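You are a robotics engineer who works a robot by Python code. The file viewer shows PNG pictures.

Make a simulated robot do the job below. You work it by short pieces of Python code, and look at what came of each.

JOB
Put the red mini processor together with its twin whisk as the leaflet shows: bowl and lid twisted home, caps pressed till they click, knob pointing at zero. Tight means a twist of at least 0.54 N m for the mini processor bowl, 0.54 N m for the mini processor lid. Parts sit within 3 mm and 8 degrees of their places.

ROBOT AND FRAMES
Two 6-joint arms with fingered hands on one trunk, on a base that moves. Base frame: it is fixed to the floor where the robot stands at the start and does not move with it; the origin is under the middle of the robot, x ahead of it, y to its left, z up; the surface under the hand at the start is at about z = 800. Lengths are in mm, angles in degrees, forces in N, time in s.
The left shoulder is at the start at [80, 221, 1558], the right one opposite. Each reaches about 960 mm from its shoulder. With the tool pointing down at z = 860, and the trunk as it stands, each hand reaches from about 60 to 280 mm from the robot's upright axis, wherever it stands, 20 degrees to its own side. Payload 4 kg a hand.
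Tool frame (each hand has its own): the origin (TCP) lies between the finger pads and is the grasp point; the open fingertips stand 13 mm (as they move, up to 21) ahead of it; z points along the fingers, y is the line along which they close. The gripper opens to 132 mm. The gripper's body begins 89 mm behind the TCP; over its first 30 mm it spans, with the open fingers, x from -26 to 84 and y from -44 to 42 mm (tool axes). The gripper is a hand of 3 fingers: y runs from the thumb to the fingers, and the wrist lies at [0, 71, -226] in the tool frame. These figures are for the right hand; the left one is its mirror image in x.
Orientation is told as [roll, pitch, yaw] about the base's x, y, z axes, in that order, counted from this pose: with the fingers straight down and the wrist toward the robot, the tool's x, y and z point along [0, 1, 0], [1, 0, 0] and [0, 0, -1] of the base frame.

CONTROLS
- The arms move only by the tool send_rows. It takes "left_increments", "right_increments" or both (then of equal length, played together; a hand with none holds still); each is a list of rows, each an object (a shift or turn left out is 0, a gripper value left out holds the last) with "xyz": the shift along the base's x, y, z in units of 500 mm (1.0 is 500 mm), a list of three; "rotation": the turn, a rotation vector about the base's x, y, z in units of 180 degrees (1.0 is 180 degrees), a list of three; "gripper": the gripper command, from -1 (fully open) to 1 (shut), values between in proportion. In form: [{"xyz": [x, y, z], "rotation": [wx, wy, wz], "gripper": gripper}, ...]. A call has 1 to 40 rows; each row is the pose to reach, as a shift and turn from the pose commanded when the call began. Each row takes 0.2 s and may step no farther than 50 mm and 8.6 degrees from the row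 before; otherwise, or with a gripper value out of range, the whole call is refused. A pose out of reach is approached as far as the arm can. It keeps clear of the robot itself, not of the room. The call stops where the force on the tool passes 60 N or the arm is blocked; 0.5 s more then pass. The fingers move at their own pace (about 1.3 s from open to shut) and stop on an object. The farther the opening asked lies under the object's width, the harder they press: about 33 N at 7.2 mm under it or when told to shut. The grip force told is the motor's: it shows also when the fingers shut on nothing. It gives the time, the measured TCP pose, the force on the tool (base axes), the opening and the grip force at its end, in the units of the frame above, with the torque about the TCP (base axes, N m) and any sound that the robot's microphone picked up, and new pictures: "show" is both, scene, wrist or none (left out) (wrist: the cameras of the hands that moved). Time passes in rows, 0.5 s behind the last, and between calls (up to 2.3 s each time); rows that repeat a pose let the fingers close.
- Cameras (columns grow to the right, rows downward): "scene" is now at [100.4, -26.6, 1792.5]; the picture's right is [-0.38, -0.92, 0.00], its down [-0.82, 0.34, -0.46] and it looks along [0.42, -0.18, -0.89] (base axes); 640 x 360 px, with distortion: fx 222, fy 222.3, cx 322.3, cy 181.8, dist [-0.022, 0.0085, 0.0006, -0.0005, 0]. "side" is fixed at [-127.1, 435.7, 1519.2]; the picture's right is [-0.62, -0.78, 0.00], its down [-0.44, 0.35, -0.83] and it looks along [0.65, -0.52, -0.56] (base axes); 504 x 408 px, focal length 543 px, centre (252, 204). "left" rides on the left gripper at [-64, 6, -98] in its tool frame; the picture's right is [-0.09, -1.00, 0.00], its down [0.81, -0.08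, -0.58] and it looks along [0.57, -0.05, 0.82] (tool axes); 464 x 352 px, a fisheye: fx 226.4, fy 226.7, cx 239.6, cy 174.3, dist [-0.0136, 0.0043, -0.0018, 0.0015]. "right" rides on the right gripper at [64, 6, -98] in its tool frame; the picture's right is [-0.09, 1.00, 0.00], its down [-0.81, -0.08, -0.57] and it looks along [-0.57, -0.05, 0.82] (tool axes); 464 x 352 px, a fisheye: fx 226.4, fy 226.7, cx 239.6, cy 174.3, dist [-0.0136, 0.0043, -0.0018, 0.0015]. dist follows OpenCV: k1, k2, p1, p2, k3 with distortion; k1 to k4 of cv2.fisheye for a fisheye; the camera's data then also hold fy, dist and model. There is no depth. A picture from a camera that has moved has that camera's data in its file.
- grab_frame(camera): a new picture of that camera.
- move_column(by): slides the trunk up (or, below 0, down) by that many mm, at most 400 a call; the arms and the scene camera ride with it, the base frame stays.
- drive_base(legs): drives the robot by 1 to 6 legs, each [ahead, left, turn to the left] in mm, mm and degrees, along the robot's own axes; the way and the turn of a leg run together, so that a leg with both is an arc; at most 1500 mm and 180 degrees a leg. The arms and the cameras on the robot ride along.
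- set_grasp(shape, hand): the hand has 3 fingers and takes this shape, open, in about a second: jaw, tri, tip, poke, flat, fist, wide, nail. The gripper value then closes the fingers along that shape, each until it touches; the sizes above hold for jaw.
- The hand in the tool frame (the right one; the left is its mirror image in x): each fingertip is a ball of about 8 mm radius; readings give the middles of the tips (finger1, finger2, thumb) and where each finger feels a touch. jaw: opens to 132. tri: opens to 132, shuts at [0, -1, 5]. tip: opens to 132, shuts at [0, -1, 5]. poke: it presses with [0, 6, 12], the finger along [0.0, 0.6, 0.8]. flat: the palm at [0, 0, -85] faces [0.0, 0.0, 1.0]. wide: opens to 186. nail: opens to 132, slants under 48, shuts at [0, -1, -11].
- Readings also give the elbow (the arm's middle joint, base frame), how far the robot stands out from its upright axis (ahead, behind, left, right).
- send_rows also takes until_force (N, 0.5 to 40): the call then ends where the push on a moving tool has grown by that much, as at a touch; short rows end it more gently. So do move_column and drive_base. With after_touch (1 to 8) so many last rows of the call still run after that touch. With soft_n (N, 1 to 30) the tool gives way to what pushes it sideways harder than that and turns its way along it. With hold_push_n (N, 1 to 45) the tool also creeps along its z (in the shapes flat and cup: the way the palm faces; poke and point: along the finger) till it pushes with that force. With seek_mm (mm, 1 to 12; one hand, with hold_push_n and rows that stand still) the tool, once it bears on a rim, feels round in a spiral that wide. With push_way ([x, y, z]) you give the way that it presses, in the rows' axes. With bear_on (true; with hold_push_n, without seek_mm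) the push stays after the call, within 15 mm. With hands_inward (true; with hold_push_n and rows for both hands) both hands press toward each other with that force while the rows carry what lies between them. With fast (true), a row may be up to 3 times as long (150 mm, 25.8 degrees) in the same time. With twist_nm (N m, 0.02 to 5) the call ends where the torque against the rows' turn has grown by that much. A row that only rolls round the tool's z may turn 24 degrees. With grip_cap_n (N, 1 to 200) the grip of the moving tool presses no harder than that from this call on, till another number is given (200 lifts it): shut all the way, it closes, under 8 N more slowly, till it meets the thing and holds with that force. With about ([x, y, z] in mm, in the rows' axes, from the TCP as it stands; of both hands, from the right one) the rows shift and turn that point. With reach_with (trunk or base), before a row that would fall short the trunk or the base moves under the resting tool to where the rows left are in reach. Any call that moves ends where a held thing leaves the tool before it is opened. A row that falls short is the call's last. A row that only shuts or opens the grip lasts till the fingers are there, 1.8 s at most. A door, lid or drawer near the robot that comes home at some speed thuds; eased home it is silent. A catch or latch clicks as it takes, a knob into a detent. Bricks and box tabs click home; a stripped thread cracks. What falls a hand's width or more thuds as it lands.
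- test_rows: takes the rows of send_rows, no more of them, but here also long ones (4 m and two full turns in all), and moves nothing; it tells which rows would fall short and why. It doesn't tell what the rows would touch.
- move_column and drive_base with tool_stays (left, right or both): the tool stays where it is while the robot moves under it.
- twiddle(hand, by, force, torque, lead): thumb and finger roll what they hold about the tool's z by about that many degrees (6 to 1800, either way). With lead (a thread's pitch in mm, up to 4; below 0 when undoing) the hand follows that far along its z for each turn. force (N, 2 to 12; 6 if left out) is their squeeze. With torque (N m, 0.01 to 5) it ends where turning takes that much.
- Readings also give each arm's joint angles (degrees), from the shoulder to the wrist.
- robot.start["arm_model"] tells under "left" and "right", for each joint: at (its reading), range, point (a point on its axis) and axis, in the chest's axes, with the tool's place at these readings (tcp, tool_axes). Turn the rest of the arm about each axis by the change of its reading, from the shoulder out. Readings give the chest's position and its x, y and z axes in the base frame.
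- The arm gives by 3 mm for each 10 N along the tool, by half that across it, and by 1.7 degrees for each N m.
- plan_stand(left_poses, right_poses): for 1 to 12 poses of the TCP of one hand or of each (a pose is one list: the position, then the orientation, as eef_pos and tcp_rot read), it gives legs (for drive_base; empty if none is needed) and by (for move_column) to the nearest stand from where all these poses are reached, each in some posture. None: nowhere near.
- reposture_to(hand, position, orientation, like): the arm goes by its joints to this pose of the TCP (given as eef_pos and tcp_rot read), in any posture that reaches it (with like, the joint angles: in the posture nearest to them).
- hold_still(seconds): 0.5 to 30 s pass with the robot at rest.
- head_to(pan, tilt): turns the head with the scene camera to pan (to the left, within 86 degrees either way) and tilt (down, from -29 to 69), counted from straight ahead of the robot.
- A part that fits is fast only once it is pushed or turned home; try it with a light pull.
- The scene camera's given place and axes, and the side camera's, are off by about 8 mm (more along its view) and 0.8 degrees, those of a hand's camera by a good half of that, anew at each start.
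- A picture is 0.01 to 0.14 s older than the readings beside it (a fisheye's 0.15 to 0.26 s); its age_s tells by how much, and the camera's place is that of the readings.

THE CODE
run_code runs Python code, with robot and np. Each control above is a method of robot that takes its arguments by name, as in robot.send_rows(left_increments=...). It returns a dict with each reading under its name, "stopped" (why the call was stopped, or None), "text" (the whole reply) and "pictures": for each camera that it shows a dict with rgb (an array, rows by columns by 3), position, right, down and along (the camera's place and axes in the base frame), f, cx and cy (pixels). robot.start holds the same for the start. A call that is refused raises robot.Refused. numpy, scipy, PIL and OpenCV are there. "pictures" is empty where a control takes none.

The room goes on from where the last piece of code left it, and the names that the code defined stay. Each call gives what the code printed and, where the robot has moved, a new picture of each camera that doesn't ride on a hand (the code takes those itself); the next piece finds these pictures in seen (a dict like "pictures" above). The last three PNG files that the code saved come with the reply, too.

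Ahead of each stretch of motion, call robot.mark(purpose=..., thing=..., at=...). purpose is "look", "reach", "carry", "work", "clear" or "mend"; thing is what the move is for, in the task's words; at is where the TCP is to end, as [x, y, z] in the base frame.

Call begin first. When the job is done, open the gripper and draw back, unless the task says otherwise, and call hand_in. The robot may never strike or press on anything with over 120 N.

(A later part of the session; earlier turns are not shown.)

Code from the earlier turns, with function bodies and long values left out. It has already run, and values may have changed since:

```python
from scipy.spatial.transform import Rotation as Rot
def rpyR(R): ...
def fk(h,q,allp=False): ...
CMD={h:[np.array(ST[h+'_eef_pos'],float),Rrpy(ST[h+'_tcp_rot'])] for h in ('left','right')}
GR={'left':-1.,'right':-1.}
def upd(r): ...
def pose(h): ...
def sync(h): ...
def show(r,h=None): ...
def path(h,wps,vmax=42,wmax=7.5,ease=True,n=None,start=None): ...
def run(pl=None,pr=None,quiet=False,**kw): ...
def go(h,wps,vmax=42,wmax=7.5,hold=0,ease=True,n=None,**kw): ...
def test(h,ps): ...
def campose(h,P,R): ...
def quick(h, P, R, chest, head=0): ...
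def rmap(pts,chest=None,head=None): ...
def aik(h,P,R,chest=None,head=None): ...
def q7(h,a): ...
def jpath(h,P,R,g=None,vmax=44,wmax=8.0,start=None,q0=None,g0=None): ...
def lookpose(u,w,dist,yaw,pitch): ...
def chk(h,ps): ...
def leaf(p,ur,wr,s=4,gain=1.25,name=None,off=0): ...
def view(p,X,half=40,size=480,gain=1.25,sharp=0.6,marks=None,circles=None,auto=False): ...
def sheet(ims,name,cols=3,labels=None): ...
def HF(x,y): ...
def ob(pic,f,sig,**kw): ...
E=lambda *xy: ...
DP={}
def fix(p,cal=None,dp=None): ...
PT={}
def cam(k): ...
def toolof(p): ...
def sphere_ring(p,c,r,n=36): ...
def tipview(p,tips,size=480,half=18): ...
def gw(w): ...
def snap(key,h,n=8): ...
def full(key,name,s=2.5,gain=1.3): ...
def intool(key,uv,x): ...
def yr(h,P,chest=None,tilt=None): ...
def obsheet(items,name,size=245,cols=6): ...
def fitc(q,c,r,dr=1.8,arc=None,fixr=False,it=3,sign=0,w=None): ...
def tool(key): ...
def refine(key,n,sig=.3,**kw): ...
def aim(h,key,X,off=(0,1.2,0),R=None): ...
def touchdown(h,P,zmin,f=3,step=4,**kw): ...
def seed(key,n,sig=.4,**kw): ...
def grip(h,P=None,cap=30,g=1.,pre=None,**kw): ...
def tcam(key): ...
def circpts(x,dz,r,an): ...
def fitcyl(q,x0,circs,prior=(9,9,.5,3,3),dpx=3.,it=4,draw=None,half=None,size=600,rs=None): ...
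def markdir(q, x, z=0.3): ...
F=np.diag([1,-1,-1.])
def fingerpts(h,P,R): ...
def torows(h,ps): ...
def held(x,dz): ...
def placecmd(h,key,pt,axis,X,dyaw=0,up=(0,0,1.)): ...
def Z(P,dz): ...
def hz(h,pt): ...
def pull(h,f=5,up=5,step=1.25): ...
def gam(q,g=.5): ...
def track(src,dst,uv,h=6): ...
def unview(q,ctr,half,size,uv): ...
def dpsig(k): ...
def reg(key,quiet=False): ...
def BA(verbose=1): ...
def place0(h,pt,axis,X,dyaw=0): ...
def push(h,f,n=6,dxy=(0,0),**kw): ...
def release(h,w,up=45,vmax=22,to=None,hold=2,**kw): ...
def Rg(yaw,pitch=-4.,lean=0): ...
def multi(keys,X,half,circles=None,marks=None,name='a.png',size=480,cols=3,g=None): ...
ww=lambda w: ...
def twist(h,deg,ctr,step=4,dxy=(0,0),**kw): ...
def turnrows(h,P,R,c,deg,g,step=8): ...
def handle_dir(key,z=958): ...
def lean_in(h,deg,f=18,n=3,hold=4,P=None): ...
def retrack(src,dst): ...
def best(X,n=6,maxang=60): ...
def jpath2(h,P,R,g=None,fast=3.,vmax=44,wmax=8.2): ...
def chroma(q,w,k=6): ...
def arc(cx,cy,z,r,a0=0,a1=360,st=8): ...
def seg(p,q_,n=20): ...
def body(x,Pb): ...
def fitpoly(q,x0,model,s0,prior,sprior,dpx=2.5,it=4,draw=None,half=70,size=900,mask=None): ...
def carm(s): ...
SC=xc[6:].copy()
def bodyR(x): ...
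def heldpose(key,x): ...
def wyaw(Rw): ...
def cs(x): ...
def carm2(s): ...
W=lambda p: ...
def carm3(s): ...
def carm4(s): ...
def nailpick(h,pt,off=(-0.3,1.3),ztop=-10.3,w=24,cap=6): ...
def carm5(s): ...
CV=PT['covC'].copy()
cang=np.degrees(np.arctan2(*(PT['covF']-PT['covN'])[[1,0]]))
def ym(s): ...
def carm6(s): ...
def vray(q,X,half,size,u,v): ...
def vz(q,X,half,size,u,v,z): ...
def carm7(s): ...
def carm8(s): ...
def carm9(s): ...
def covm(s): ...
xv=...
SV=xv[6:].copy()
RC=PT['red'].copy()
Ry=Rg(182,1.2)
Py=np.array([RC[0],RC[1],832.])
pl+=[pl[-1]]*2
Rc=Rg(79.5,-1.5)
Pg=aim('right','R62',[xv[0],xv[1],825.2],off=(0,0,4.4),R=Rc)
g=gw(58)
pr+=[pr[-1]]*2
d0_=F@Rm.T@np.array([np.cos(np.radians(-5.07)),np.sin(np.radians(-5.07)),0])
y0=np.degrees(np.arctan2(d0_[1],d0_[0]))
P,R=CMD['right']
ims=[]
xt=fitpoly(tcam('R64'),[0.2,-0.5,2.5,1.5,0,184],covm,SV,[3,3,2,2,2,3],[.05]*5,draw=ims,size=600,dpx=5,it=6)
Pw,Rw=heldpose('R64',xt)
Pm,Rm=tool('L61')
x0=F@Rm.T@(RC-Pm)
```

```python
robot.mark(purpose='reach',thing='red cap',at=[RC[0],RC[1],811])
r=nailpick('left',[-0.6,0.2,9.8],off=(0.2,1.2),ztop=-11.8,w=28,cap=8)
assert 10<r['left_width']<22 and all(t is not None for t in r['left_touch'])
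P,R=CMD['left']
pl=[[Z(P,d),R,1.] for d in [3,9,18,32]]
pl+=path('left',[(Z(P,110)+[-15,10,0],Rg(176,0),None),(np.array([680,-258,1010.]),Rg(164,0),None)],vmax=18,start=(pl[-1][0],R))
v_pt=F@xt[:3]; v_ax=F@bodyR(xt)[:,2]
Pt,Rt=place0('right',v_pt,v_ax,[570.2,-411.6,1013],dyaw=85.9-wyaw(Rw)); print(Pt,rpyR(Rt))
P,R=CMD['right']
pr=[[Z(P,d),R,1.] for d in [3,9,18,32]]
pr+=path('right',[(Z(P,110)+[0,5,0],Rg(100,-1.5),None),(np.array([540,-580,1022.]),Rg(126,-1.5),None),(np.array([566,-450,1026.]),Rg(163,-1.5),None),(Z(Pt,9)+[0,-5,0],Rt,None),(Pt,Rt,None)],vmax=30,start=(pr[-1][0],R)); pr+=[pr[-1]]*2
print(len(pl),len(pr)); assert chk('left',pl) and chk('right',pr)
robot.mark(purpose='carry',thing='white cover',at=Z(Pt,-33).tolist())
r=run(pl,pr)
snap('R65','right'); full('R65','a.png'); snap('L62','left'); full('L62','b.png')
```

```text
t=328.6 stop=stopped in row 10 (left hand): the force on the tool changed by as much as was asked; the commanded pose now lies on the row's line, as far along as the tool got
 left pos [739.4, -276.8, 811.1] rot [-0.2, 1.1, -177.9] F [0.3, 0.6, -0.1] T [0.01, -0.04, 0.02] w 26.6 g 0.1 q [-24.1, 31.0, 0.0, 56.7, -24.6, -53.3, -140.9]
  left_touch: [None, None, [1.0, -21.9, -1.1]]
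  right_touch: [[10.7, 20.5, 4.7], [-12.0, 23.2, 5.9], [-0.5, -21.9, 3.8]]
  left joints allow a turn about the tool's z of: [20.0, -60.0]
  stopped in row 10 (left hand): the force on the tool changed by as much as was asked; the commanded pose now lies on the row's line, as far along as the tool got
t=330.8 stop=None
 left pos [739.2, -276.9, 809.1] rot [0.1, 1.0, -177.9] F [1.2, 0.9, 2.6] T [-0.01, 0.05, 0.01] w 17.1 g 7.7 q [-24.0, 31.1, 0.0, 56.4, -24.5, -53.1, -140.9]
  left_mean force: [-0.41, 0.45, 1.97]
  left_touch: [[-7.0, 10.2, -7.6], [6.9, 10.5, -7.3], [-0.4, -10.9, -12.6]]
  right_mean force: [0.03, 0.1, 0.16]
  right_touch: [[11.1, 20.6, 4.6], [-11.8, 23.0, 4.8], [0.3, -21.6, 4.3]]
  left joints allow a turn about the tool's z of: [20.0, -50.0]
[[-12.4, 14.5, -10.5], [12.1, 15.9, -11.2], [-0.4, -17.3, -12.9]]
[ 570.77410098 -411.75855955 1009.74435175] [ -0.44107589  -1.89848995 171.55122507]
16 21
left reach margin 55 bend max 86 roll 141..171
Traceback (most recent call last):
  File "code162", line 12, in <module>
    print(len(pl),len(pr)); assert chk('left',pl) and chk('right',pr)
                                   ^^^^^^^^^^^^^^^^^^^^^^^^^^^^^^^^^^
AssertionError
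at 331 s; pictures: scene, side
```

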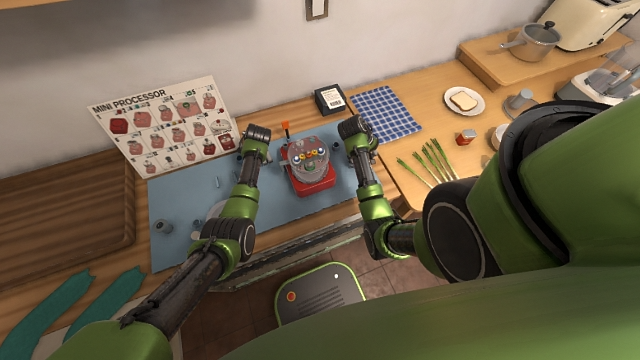

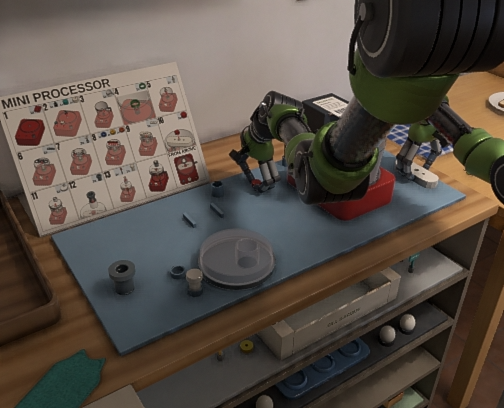

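```python
P,R=CMD['left']
pl=[[Z(P,d),R,1.] for d in [3,9,18,32]]
pl+=path('left',[(Z(P,110)+[-25,10,0],Rg(177,0),None),(np.array([640,-252,1010.]),Rg(171,0),None)],vmax=18,start=(pl[-1][0],R))
print(len(pl),len(pr)); assert chk('left',pl) and chk('right',pr)
robot.mark(purpose='carry',thing='white cover',at=Z(Pt,-33).tolist())
r=run(pl,pr)
snap('R65','right'); full('R65','a.png'); snap('L62','left',16); full('L62','b.png')
```

```text
17 21
left reach margin 55 bend max 90 roll 141..164
right reach margin 186 bend max 104 roll -169..-101
t=335.4 stop=None
 left pos [640.9, -250.2, 1009.3] rot [-0.3, 0.0, 170.7] F [0.5, -0.4, 0.1] T [-0.01, 0.01, -0.04] w 15.1 g 7.8 q [-25.4, 21.3, 0.0, 106.8, -13.2, -89.8, -164.4]
 right pos [570.4, -412.5, 1010.8] rot [-0.5, -2.1, 171.7] F [-0.1, -0.2, -0.3] T [-0.01, 0.01, 0.02] w 39.8 g 14.7 q [-11.3, 10.6, 0.0, 123.7, -9.1, -97.1, -168.6]
  left_mean force: [-0.16, -0.07, -0.18]
  left_touch: [[-7.7, 10.7, -7.2], [6.4, 11.2, -7.5], [-0.3, -9.9, -12.8]]
  right_mean force: [0.05, -0.3, -0.44]
  right_touch: [[11.5, 21.3, 5.0], [-11.9, 22.8, 4.5], [0.0, -22.0, 3.5]]
  left joints allow a turn about the tool's z of: [0.0, -60.0]
  right joints allow a turn about the tool's z of: [50.0, 0.0]
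R65 tcp [ 570.8 -412.2 1010.5] read-cam [-0.8 -0.5  0.6] tcp-cmd [ 0.  -0.5  0.8]
L62 tcp [ 640.  -249.8 1009.2] read-cam [ 1.7 -0.7  0.3] tcp-cmd [ 0.   2.2 -0.8]
at 335 s; pictures: scene, side, a.png, b.png
```

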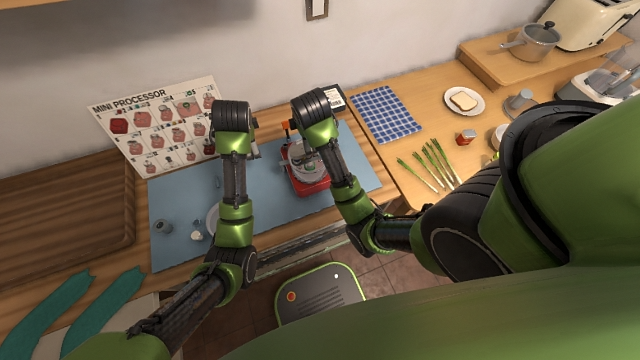

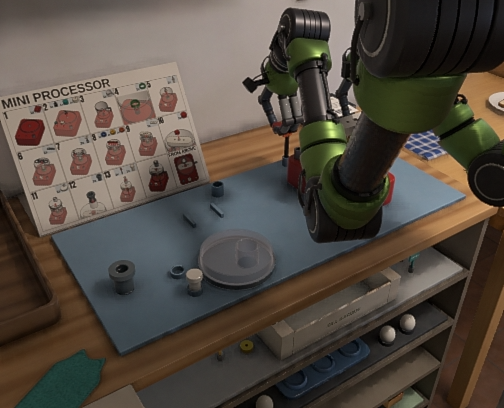

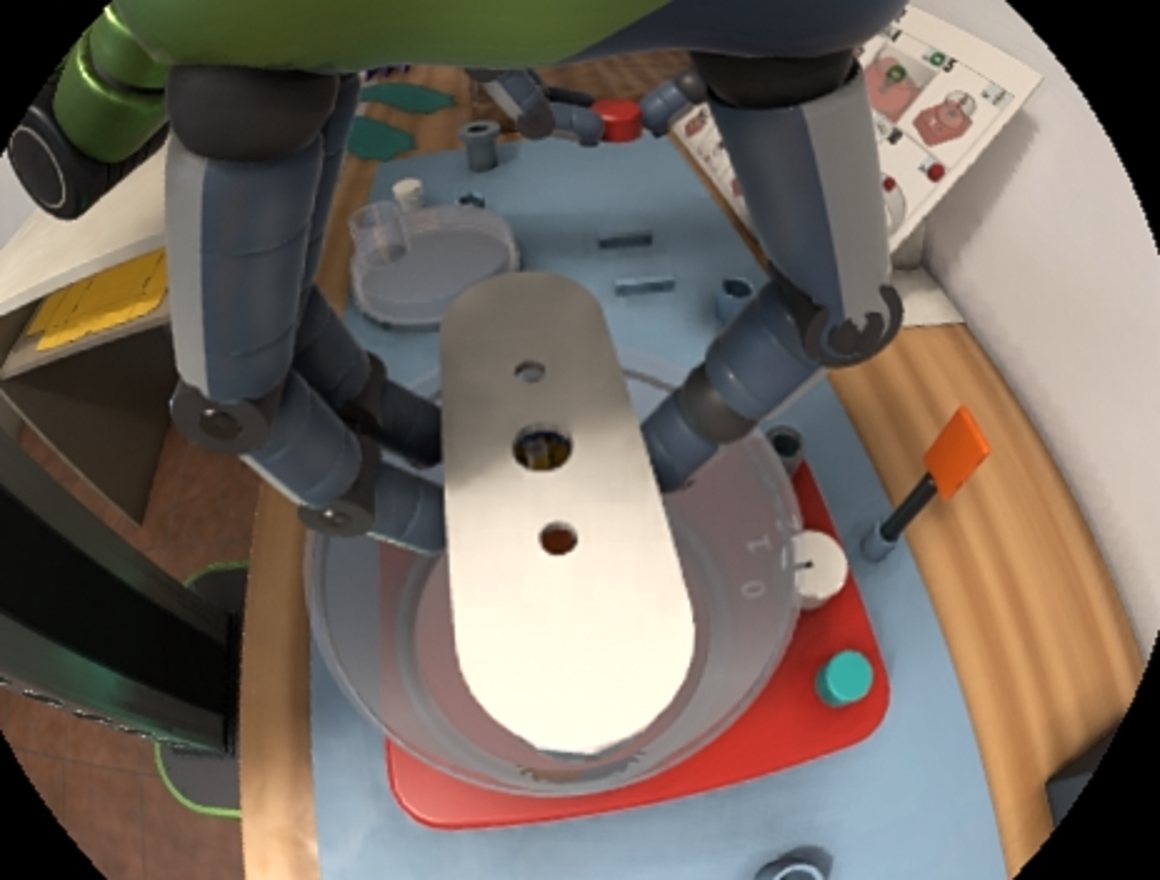

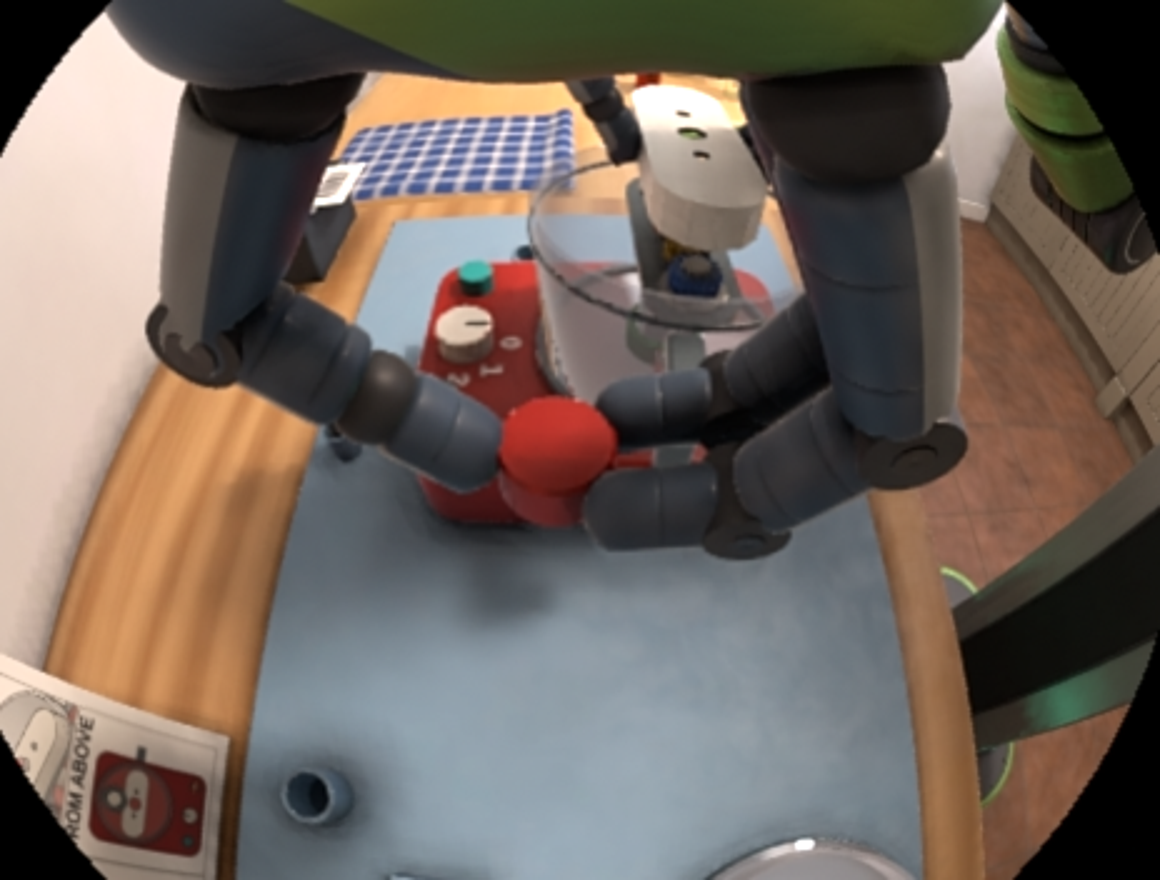

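```python
ob('R65',HF,.5,sock=(785,441),tealP=(848,676),d0=(753,590),knobP=(814,566),pusher=(479,129),inner=(407,186))
ob('L62',HF,.5,tealP=(476,270),knobP=(464,325),d0=(510,343),d2=(458,380),matBR=(396,220))
reg('R65'); reg('L62'); ims=[]
xt=fitpoly(tcam('R65'),xt[:6],covm,SV,[3,3,2,2,2,3],[.05]*5,dpx=3,it=5)
Pw,Rw=heldpose('R65',xt); print('cover',Pw.round(1),wyaw(Rw),Rw[:,2].round(3))
def carmA(s):
    w,L,hx,hr,br,cr,bz,pz,px=s
    return [seg([-40,-w,0],[35,-w,0]),seg([15,w,0],[38,w,0]),arc(hx,0,15,5.9,0,360,15),arc(-L+w,0,0,w,225,270,5),arc(hx,0,2.2,11.1,-70,70,10)]
xc=fitpoly(cam('L62'),[570.2,-411.5,960.5,0,1,85.9],carmA,SC,[1.5,1,.7,1,1,3],[.05]*9,draw=ims,size=700,half=55,dpx=2,it=5)
def covm2(s):
    w,L,r0,r1,px=s
    return [seg([-40,w,0],[40,w,0]),seg([-40,-w,0],[40,-w,0]),arc(-L+w,0,0,w,90,270),arc(L-w,0,-19,w,-70,70),arc(0,0,0,r0,0,360,20)]
xw=fitpoly(cam('L62'),[*Pw,0,0,wyaw(Rw)],covm2,SV,[1.5,1,.7,1,1,3],[.05]*5,draw=ims,size=600,half=55,dpx=2,it=5)
pl_=body(xc,np.array([22.3,0,21]))
ims.append(view(cam('R65'),pl_,16,600,auto=True,circles=[(*pl_,2.9)]))
ims=[i.resize((640,640)) for i in ims]
sheet(ims,'c.png')
```

```text
R65 dp [ 0.17 -0.45 -0.21  0.02  0.01 -0.27] {'sock': (0.0, -1.1), 'tealP': (-0.3, -0.2), 'd0': (0.2, 0.1), 'knobP': (0.2, 0.3), 'pusher': (-0.1, 0.2), 'inner': (-0.5, 0.5)}
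L62 dp [ 0.18 -0.   -0.09  0.05 -0.01  0.12] {'tealP': (0.3, -0.0), 'knobP': (0.1, -0.2), 'd0': (-0.5, 0.1), 'd2': (-0.0, 0.4), 'matBR': (0.5, -0.9)}
fit [ -0.13  -0.49   3.18   2.    -0.62 184.27] shape [22.11 63.48  6.48  3.56 22.43] sd [0.13 0.07 0.2  0.67 0.18 0.1 ] cost/n 0.03
cover [ 570.9 -412.5 1013.5] 85.75514557991085 [0.002 0.001 1.   ]
fit [ 571.77 -411.24  960.11    0.23    2.24   86.06] shape [21.59 62.43 43.53 11.91  9.72  6.63  2.2  20.97 22.28] sd [0.23 0.7  0.47 0.32 0.62 0.27] cost/n 0.10
fit [ 571.42 -412.99 1013.98   -0.09    0.3    85.5 ] shape [22.13 63.49  6.46  3.51 22.41] sd [0.25 0.69 0.37 0.23 0.57 0.29] cost/n 0.04
at 335 s; pictures: c.png
```

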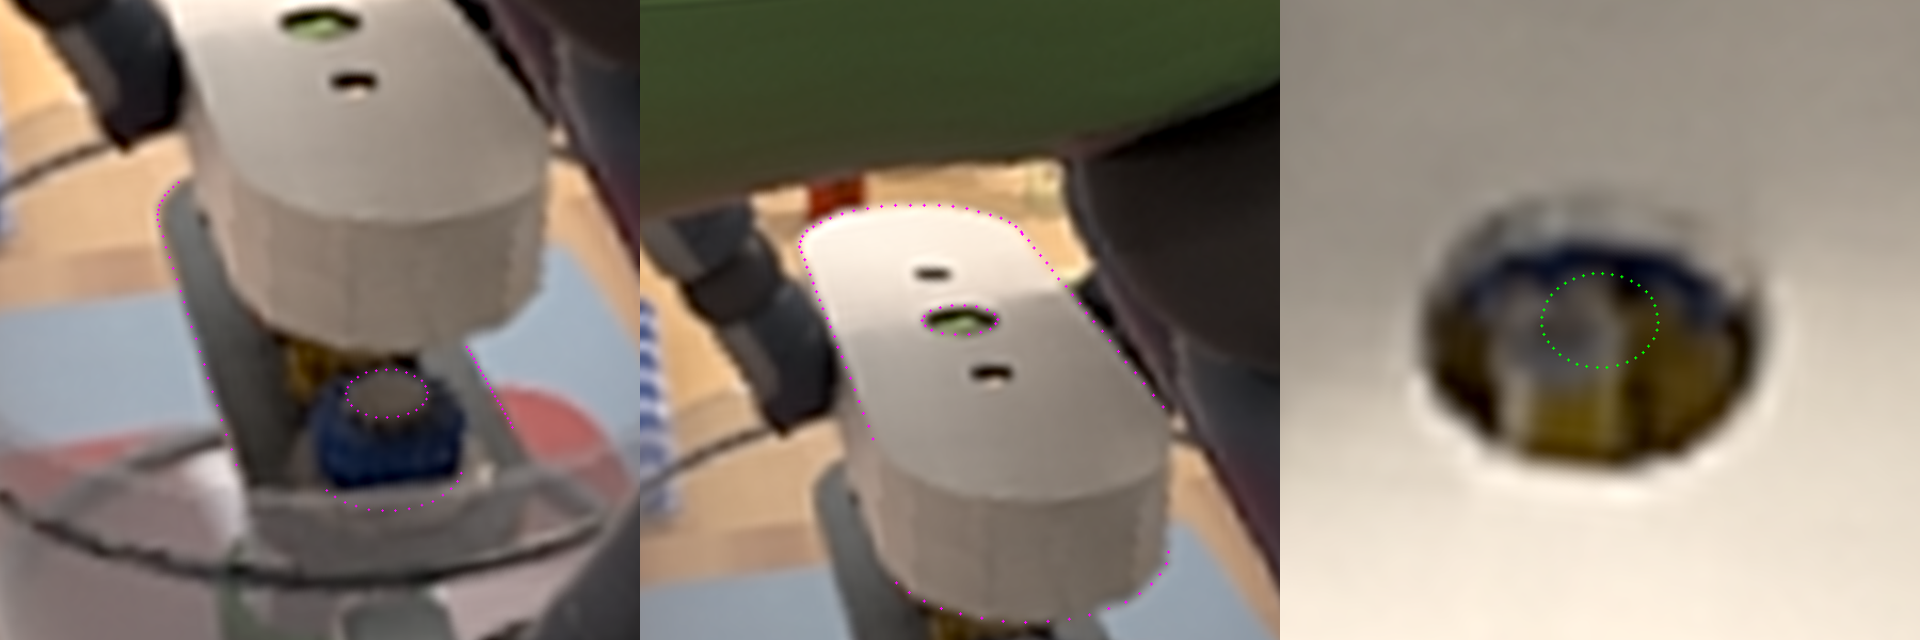

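```python
v_pt=F@xt[:3]
P,R=CMD['right']; Rt=Rot.from_euler('z',0.3,degrees=True).as_matrix()@R; Pt=P+[-0.2,0.5,0]
ps=[[Z(Pt,-d),Rt,1.] for d in [4,9,14,18,21,23,25,27,29,31,33,35,37]]
r=run(None,ps,until_force=3); print(hz('right',v_pt))
snap('R66','right'); full('R66','a.png'); snap('L63','left',16); DP['L63']=DP['L62']; ims=[]
xt2=fitpoly(tcam('R66'),xt[:6],covm,SV,[3,3,2,3,3,3],[.05]*5,dpx=3,it=5,draw=ims,size=900,half=45)
ims.append(view(cam('L63'),[571,-412,970],55,900,auto=True)); sheet(ims,'c.png')
```

```text
t=338.8 stop=stopped in row 13 (right hand): the force on the tool changed by as much as was asked; the commanded pose now lies on the row's line, as far along as the tool got
 right pos [571.5, -412.2, 974.1] rot [-0.5, -2.2, 171.7] F [0.2, -0.1, -0.9] T [0.01, 0.0, 0.03] w 39.8 g 14.9 q [-11.2, 7.5, 0.0, 120.8, -8.9, -91.1, -167.7]
  left_touch: [[-7.0, 10.5, -7.9], [8.2, 11.0, -8.2], [-0.9, -9.6, -11.8]]
  right_touch: [[10.9, 20.6, 4.9], [-11.4, 23.4, 4.7], [-0.8, -22.1, 3.3]]
  right joints allow a turn about the tool's z of: [60.0, 0.0]
  stopped in row 13 (right hand): the force on the tool changed by as much as was asked; the commanded pose now lies on the row's line, as far along as the tool got
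[ 571.1 -412.   977.3]
R66 tcp [ 571.4 -412.6  974.6] read-cam [ 0.2  0.8 -1. ] tcp-cmd [-0.1 -0.4  0.5]
L63 tcp [ 640.1 -249.8 1009.2] read-cam [ 1.7 -0.6  0.3] tcp-cmd [ 0.1  2.2 -0.8]
fit [ -0.11  -0.44   3.18   1.69  -0.49 184.16] shape [22.12 63.48  6.47  3.54 22.42] sd [0.14 0.07 0.2  0.71 0.21 0.11] cost/n 0.06
at 339 s; pictures: scene, side, a.png, c.png
```

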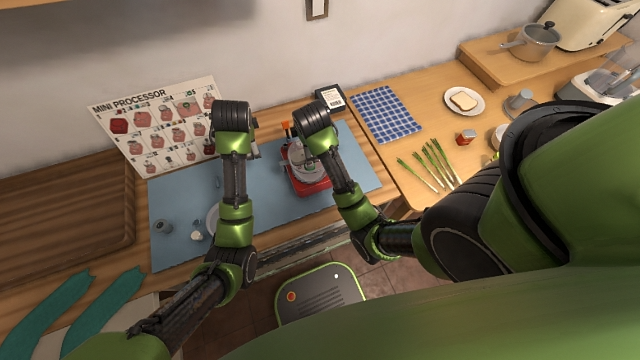

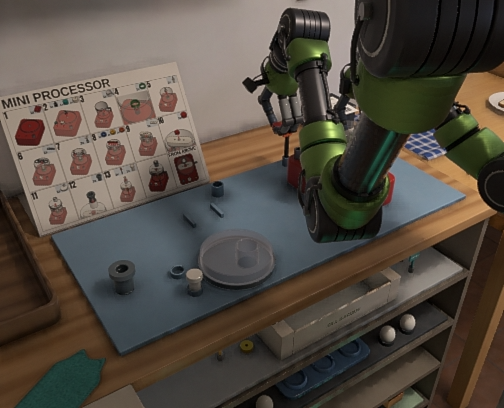

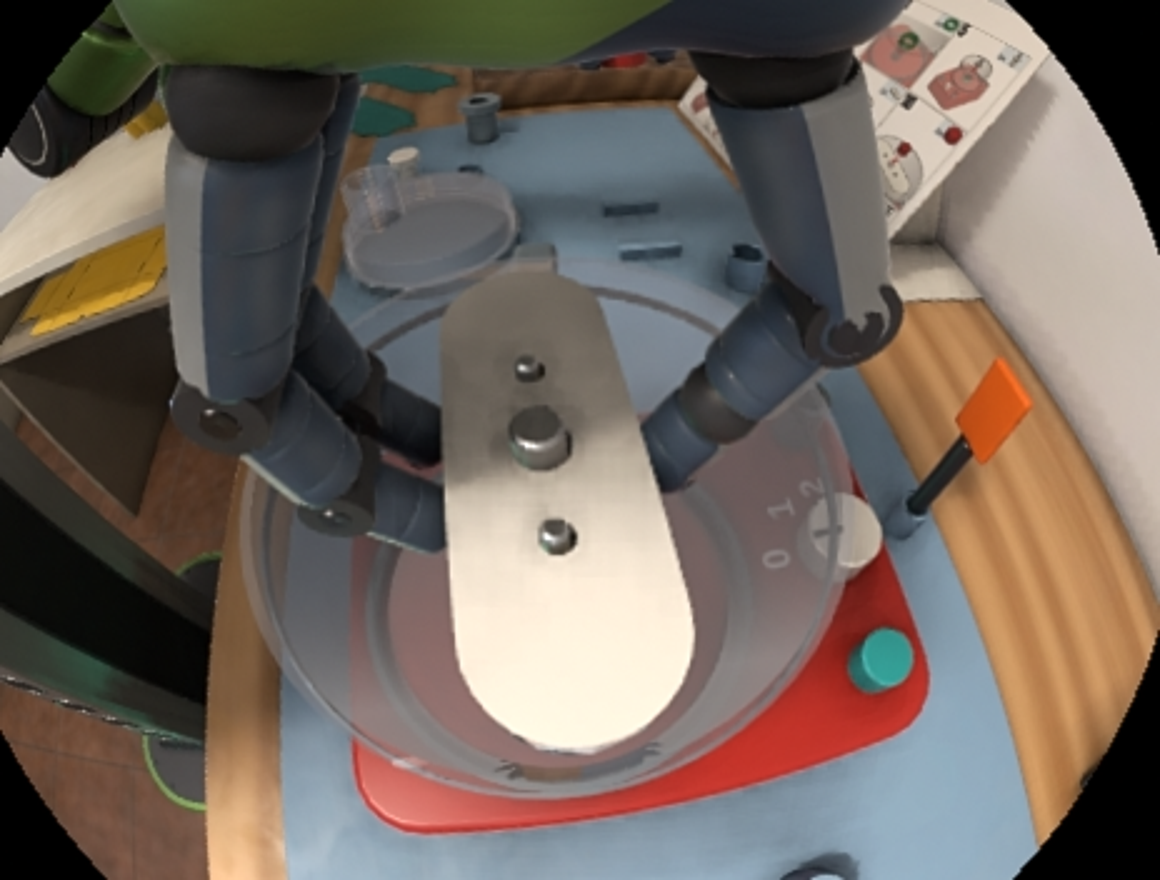

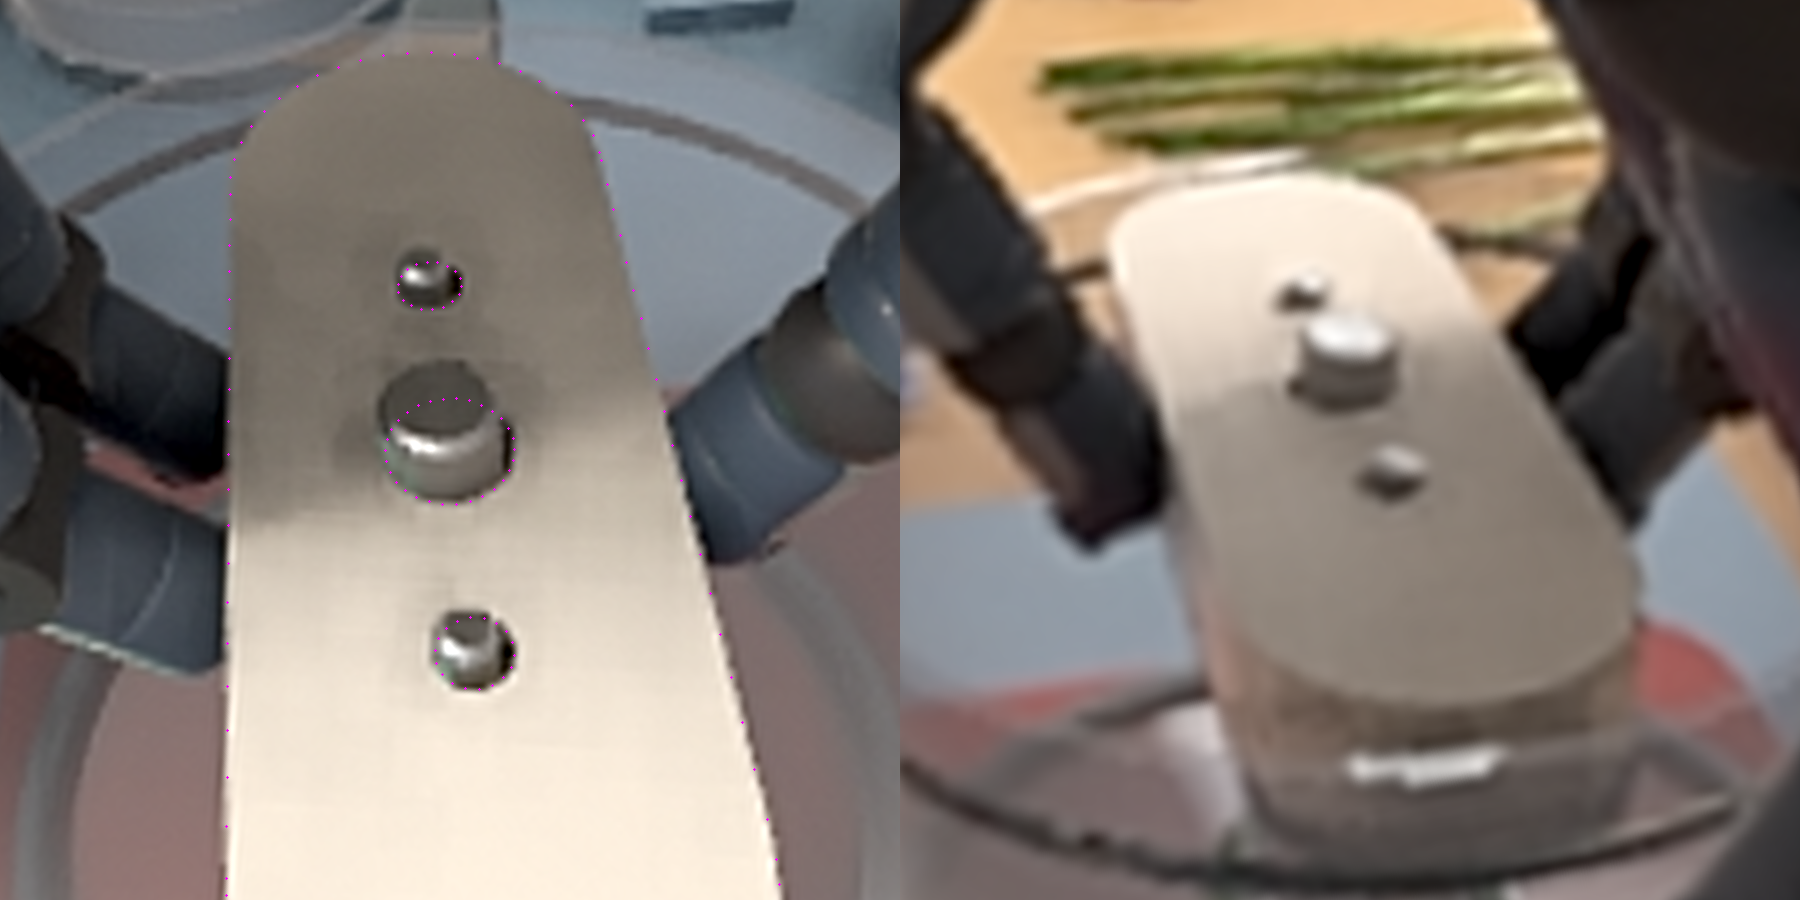

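```python
P,R=CMD['right']; g=gw(54)
pr=[[P,R,g],[Z(P,1),R,g],[Z(P,8),R,g],[Z(P,22),R,g]]; GR['right']=g
print(yr('right',np.array([750,-590,1010.])))
pr+=path('right',[(P+[5,-20,55],Rg(169,-2),None),(np.array([690,-560,1025.]),Rg(152,-2),None),(np.array([745,-595,1005.]),Rg(145,-2),gw(40))],vmax=34,start=(pr[-1][0],R)); pr+=[pr[-1]]*2
P,R=CMD['left']; Rt=Rg(176,-1); Pt=np.array([571.9,-412.2,1016.])
pl=[[P,R,1.]]*9+path('left',[(Pt+[10,30,6],Rt,None),(Pt,Rt,None)],vmax=24); pl+=[pl[-1]]*2
print(len(pl),len(pr)); assert chk('left',pl) and chk('right',pr)
robot.mark(purpose='carry',thing='red cap (right hand lets go of the cover)',at=[Pt[0],Pt[1],978])
r=run(pl,pr)
snap('L64','left'); full('L64','a.png'); snap('R67','right',16); full('R67','b.png')
```

```text
+66..158 -177..269
20 16
left reach margin 179 bend max 95 roll 144..164
right reach margin 127 bend max 100 roll -169..-158
t=344.6 stop=None
 left pos [571.5, -410.2, 1014.2] rot [-0.4, -0.9, 175.9] F [-0.4, -0.2, -0.7] T [-0.02, 0.0, 0.02] w 15.6 g 8.3 q [-45.2, 29.0, 0.0, 95.4, -26.9, -94.1, -144.3]
 right pos [745.7, -594.4, 1008.7] rot [-0.2, -2.0, 145.2] F [-0.9, -0.3, 0.2] T [0.02, 0.0, -0.01] w 39.7 g 0.0 q [6.6, 35.8, 0.0, 82.9, -14.6, -83.2, -158.8]
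  left_mean force: [-0.03, -0.18, -0.2]
  left_touch: [[-6.4, 10.1, -8.8], [7.7, 11.3, -8.0], [0.0, -10.4, -11.9]]
  right_mean force: [0.03, 0.0, -0.15]
  left joints allow a turn about the tool's z of: [30.0, -40.0]
  right joints allow a turn about the tool's z of: [80.0, -10.0]
L64 tcp [ 571.9 -409.4 1013.9] read-cam [-0.8 -1.6  0.7] tcp-cmd [-0.   2.8 -2.1]
R67 tcp [ 746.  -595.  1008.4] read-cam [-0.6  1.3  0.7] tcp-cmd [ 1.  -0.   3.4]
at 345 s; pictures: scene, side, a.png, b.png
```

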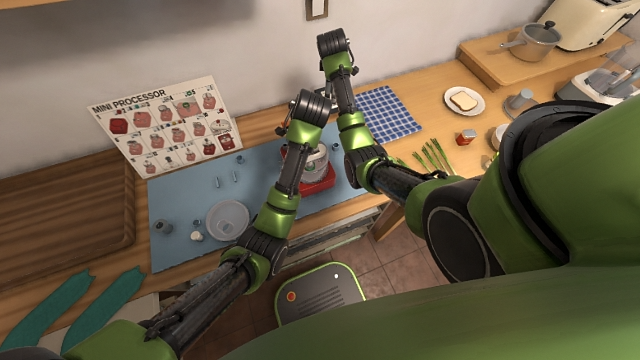

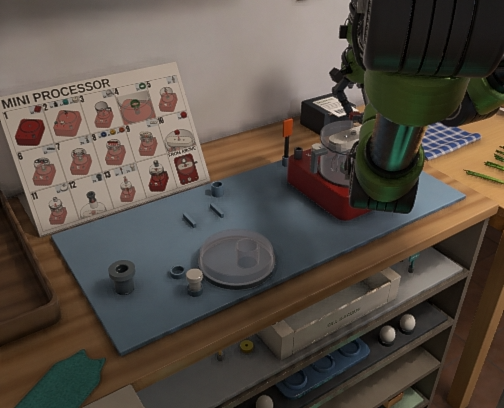

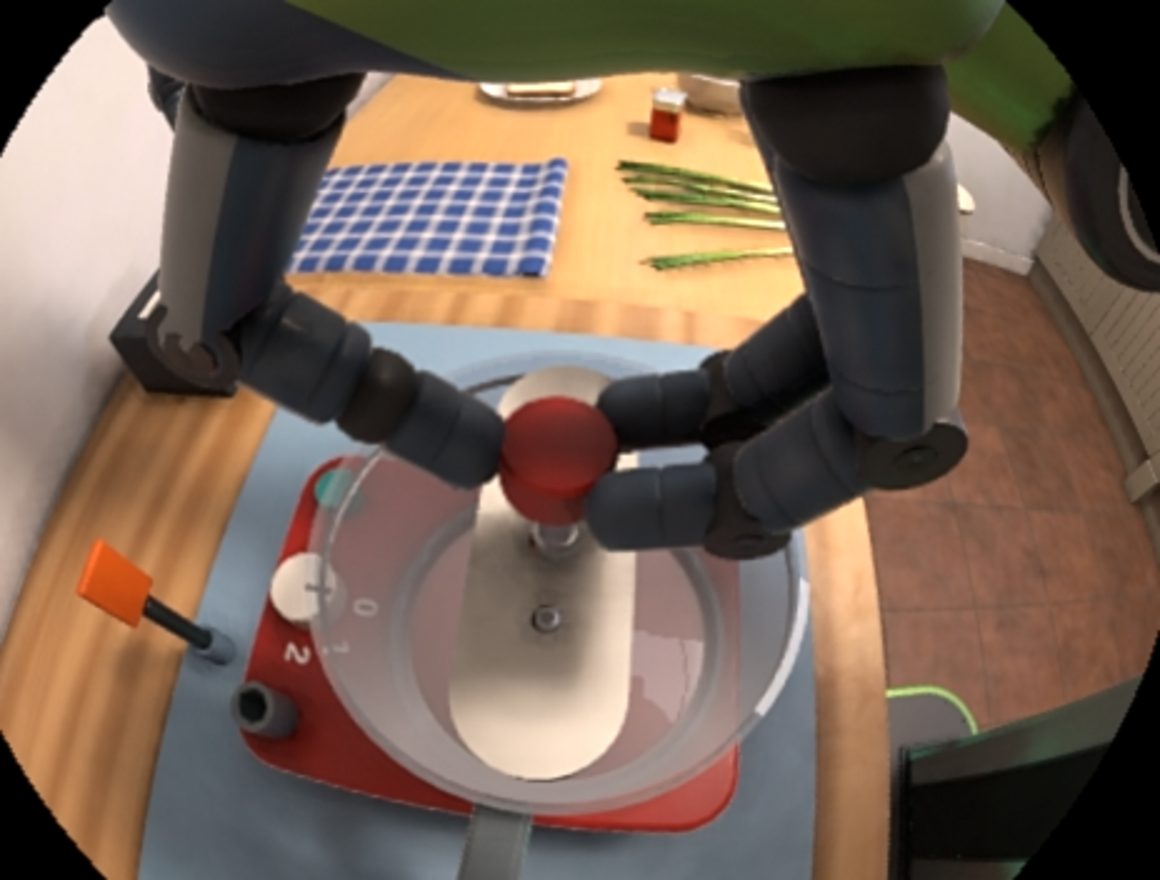

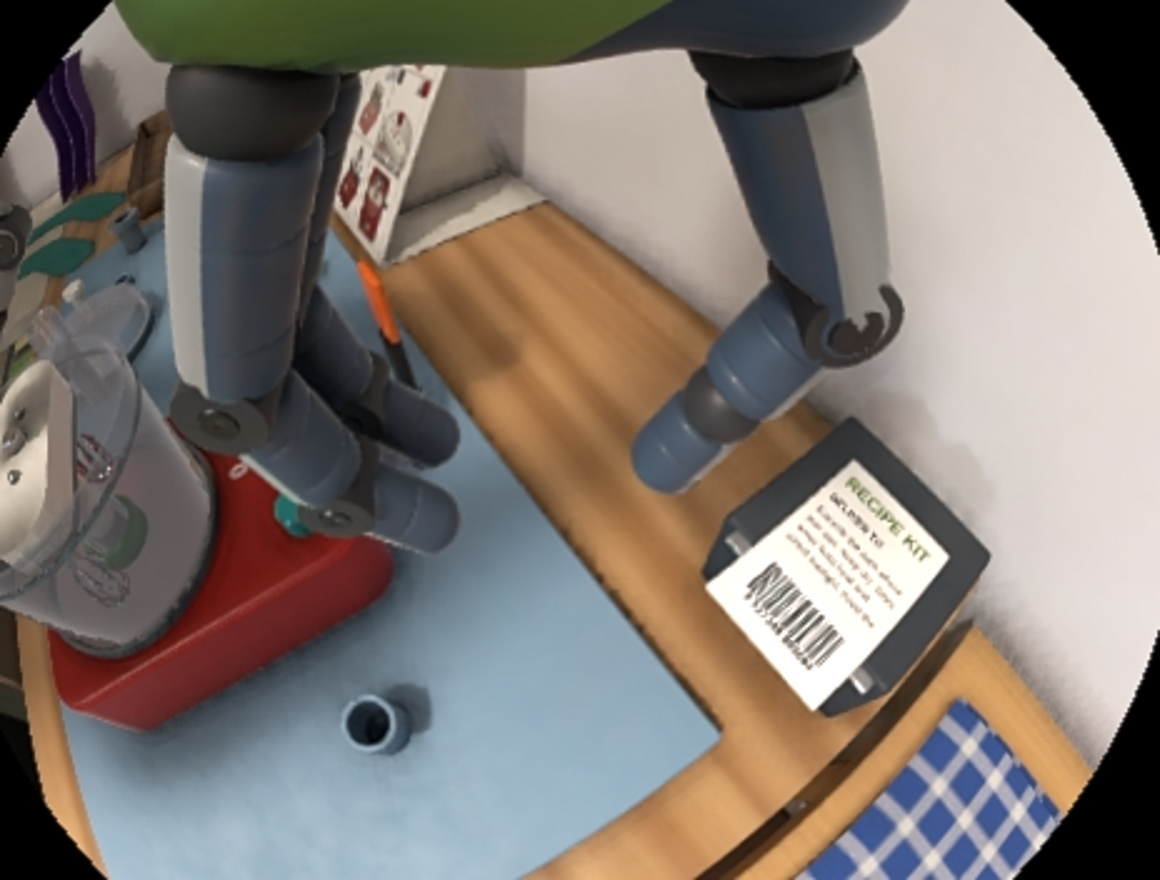

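```python
ob('L64',HF,.5,sock=(251,705),d0=(365,607),tealP=(334,488),d2=(296,654),knobP=(302,589))
reg('L64'); ims=[]
rc_=[(0,12.1,(-70,70)),(0,11.7,(130,230)),(-10.3,11.9,(130,215))]
xh=fitcyl(tcam('L64'),[0.2,-1.3,12.8,1,0],rc_,prior=(3,3,.5,4,4),draw=ims,half=20,rs=.15,dpx=2.5)
gpt,gax=held(xh,-10.5); Pm,Rm=tool('L64'); print('cap bottom',W(gpt).round(1),(Rm@gax).round(3))
def covm3(s):
    w,L,r0,r1,px=s
    return [seg([-5,w,0],[40,w,0]),seg([10,-w,0],[40,-w,0]),arc(L-w,0,0,w,-90,90),arc(-L+w,0,0,w,110,250),arc(px,0,0,r1,0,360,20),arc(0,0,7.3,5.7,-80,80,12)]
xw=fitpoly(cam('L64'),[570.7,-412,978,0,0,86],covm3,SV,[2,2,1,2,2,3],[.05]*5,draw=ims,size=600,half=60,dpx=3,it=5)
xs=fitcyl(cam('L64'),[xw[0],xw[1],985.5],[(0,5.7,(80,280))],prior=(3,3,.5,.3,.3),draw=ims,half=18,rs=.1,dpx=2)
sheet(ims,'c.png')
```

```text
L64 dp [-0.48 -0.15  0.02 -0.01  0.03 -0.03] {'sock': (-0.1, -0.4), 'd0': (0.3, -0.3), 'tealP': (-0.3, 0.1), 'd2': (-0.0, 0.0), 'knobP': (-0.1, 0.7)}
fit [ 0.93 -1.24 13.06  2.94  0.62] dr [ 0.03 -0.11  0.17] sd [0.29 0.15 0.43 1.17 0.97] cost/n 0.08
cap bottom [ 570.6 -410.4 1016.5] [-0.037 -0.015  0.999]
fit [ 571.03 -412.87  977.61   -0.61    0.35   85.77] shape [22.13 63.48  6.47  3.52 22.42] sd [0.11 0.12 0.31 0.32 0.81 0.2 ] cost/n 0.06
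fit [ 570.88 -412.41  985.57    0.01    0.02] dr [0.07] sd [0.1  0.31 0.5  0.3  0.3 ] cost/n 0.10
at 345 s; pictures: c.png
```

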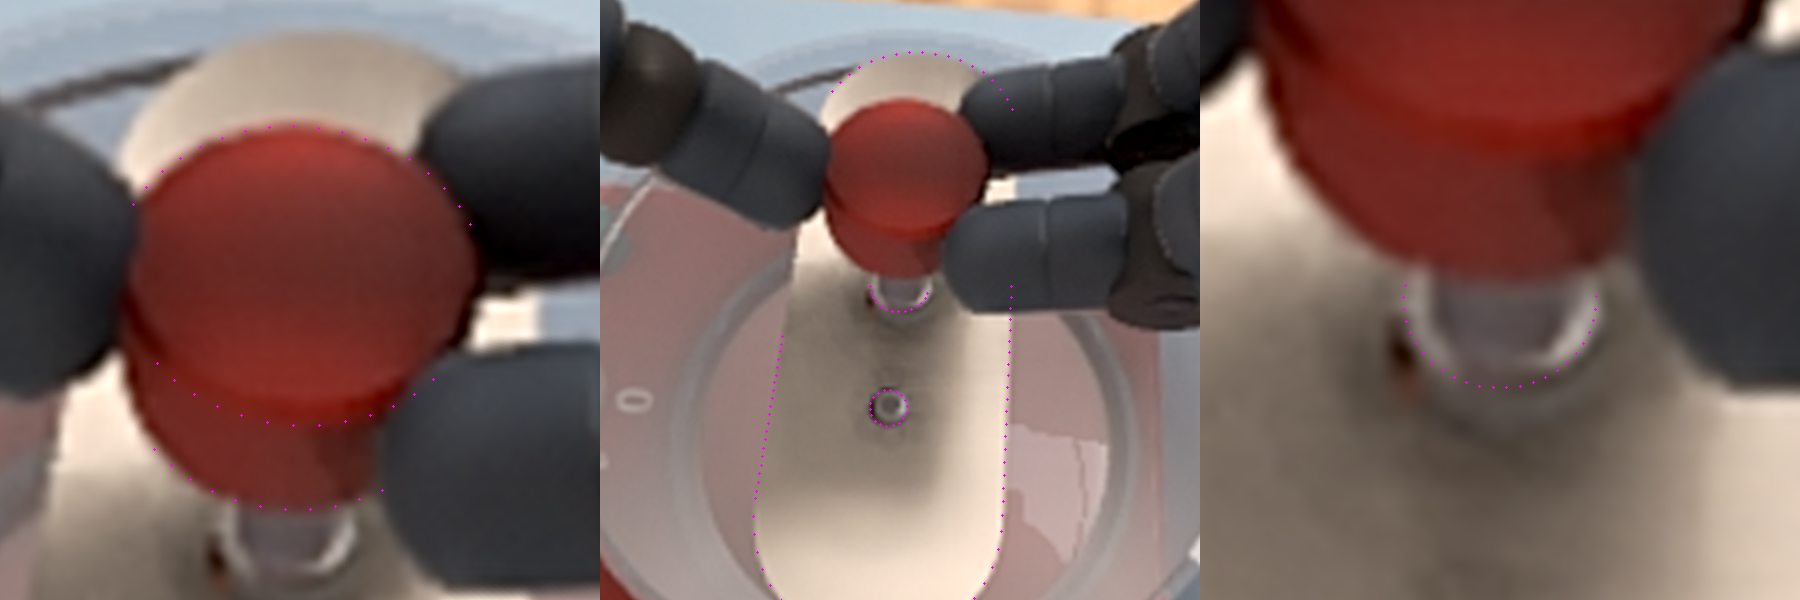

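```python
gpt,gax=held(np.array([0.8,-1.25,13.0,2.3,0.4]),-10.5)
Pt,Rt=placecmd('left','L64',gpt,gax,[570.9,-412.5,985.5]); print(Pt,rpyR(Rt),CMD['left'][0])
ps=[[Z(Pt,d),Rt,1.] for d in [26,21,16,11,7,4,2,0.5,-1,-2.5,-4,-5.5,-7,-8.5,-10]]
r=run(ps,None,until_force=4); print(hz('left',gpt))
snap('L65','left'); snap('R68','right',16); full('L65','a.png')
sheet([view(tcam('L65'),[0,-2,5],35,800,auto=True),view(cam('R68'),[571,-412,982],40,800,auto=True)],'c.png')
```

```text
[ 572.26443057 -414.47418296  985.06169655] [  0.76763797  -2.39856168 175.97723466] [ 571.9 -412.2 1016. ]
t=348.2 stop=stopped in row 15 (left hand): the force on the tool changed by as much as was asked; the commanded pose now lies on the row's line, as far along as the tool got
 left pos [573.4, -412.4, 977.5] rot [0.2, -2.5, 175.7] F [0.0, 0.3, 1.1] T [0.01, 0.01, -0.01] w 15.8 g 8.1 q [-44.7, 27.5, 0.0, 91.5, -25.3, -90.1, -142.0]
  left_touch: [[-6.9, 11.0, -9.3], [7.0, 10.4, -7.5], [-0.9, -11.3, -11.3]]
  left joints allow a turn about the tool's z of: [30.0, -50.0]
  stopped in row 15 (left hand): the force on the tool changed by as much as was asked; the commanded pose now lies on the row's line, as far along as the tool got
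[ 572.6 -413.1  980. ]
L65 tcp [ 573.1 -412.3  977.5] read-cam [ 0.5 -0.2  0. ] tcp-cmd [-0.3  0.1 -0. ]
R68 tcp [ 744.4 -595.5 1007.2] read-cam [ 1.1 -0.3 -0.1] tcp-cmd [-0.6 -0.5  2.2]
at 348 s; pictures: scene, side, a.png, c.png
```

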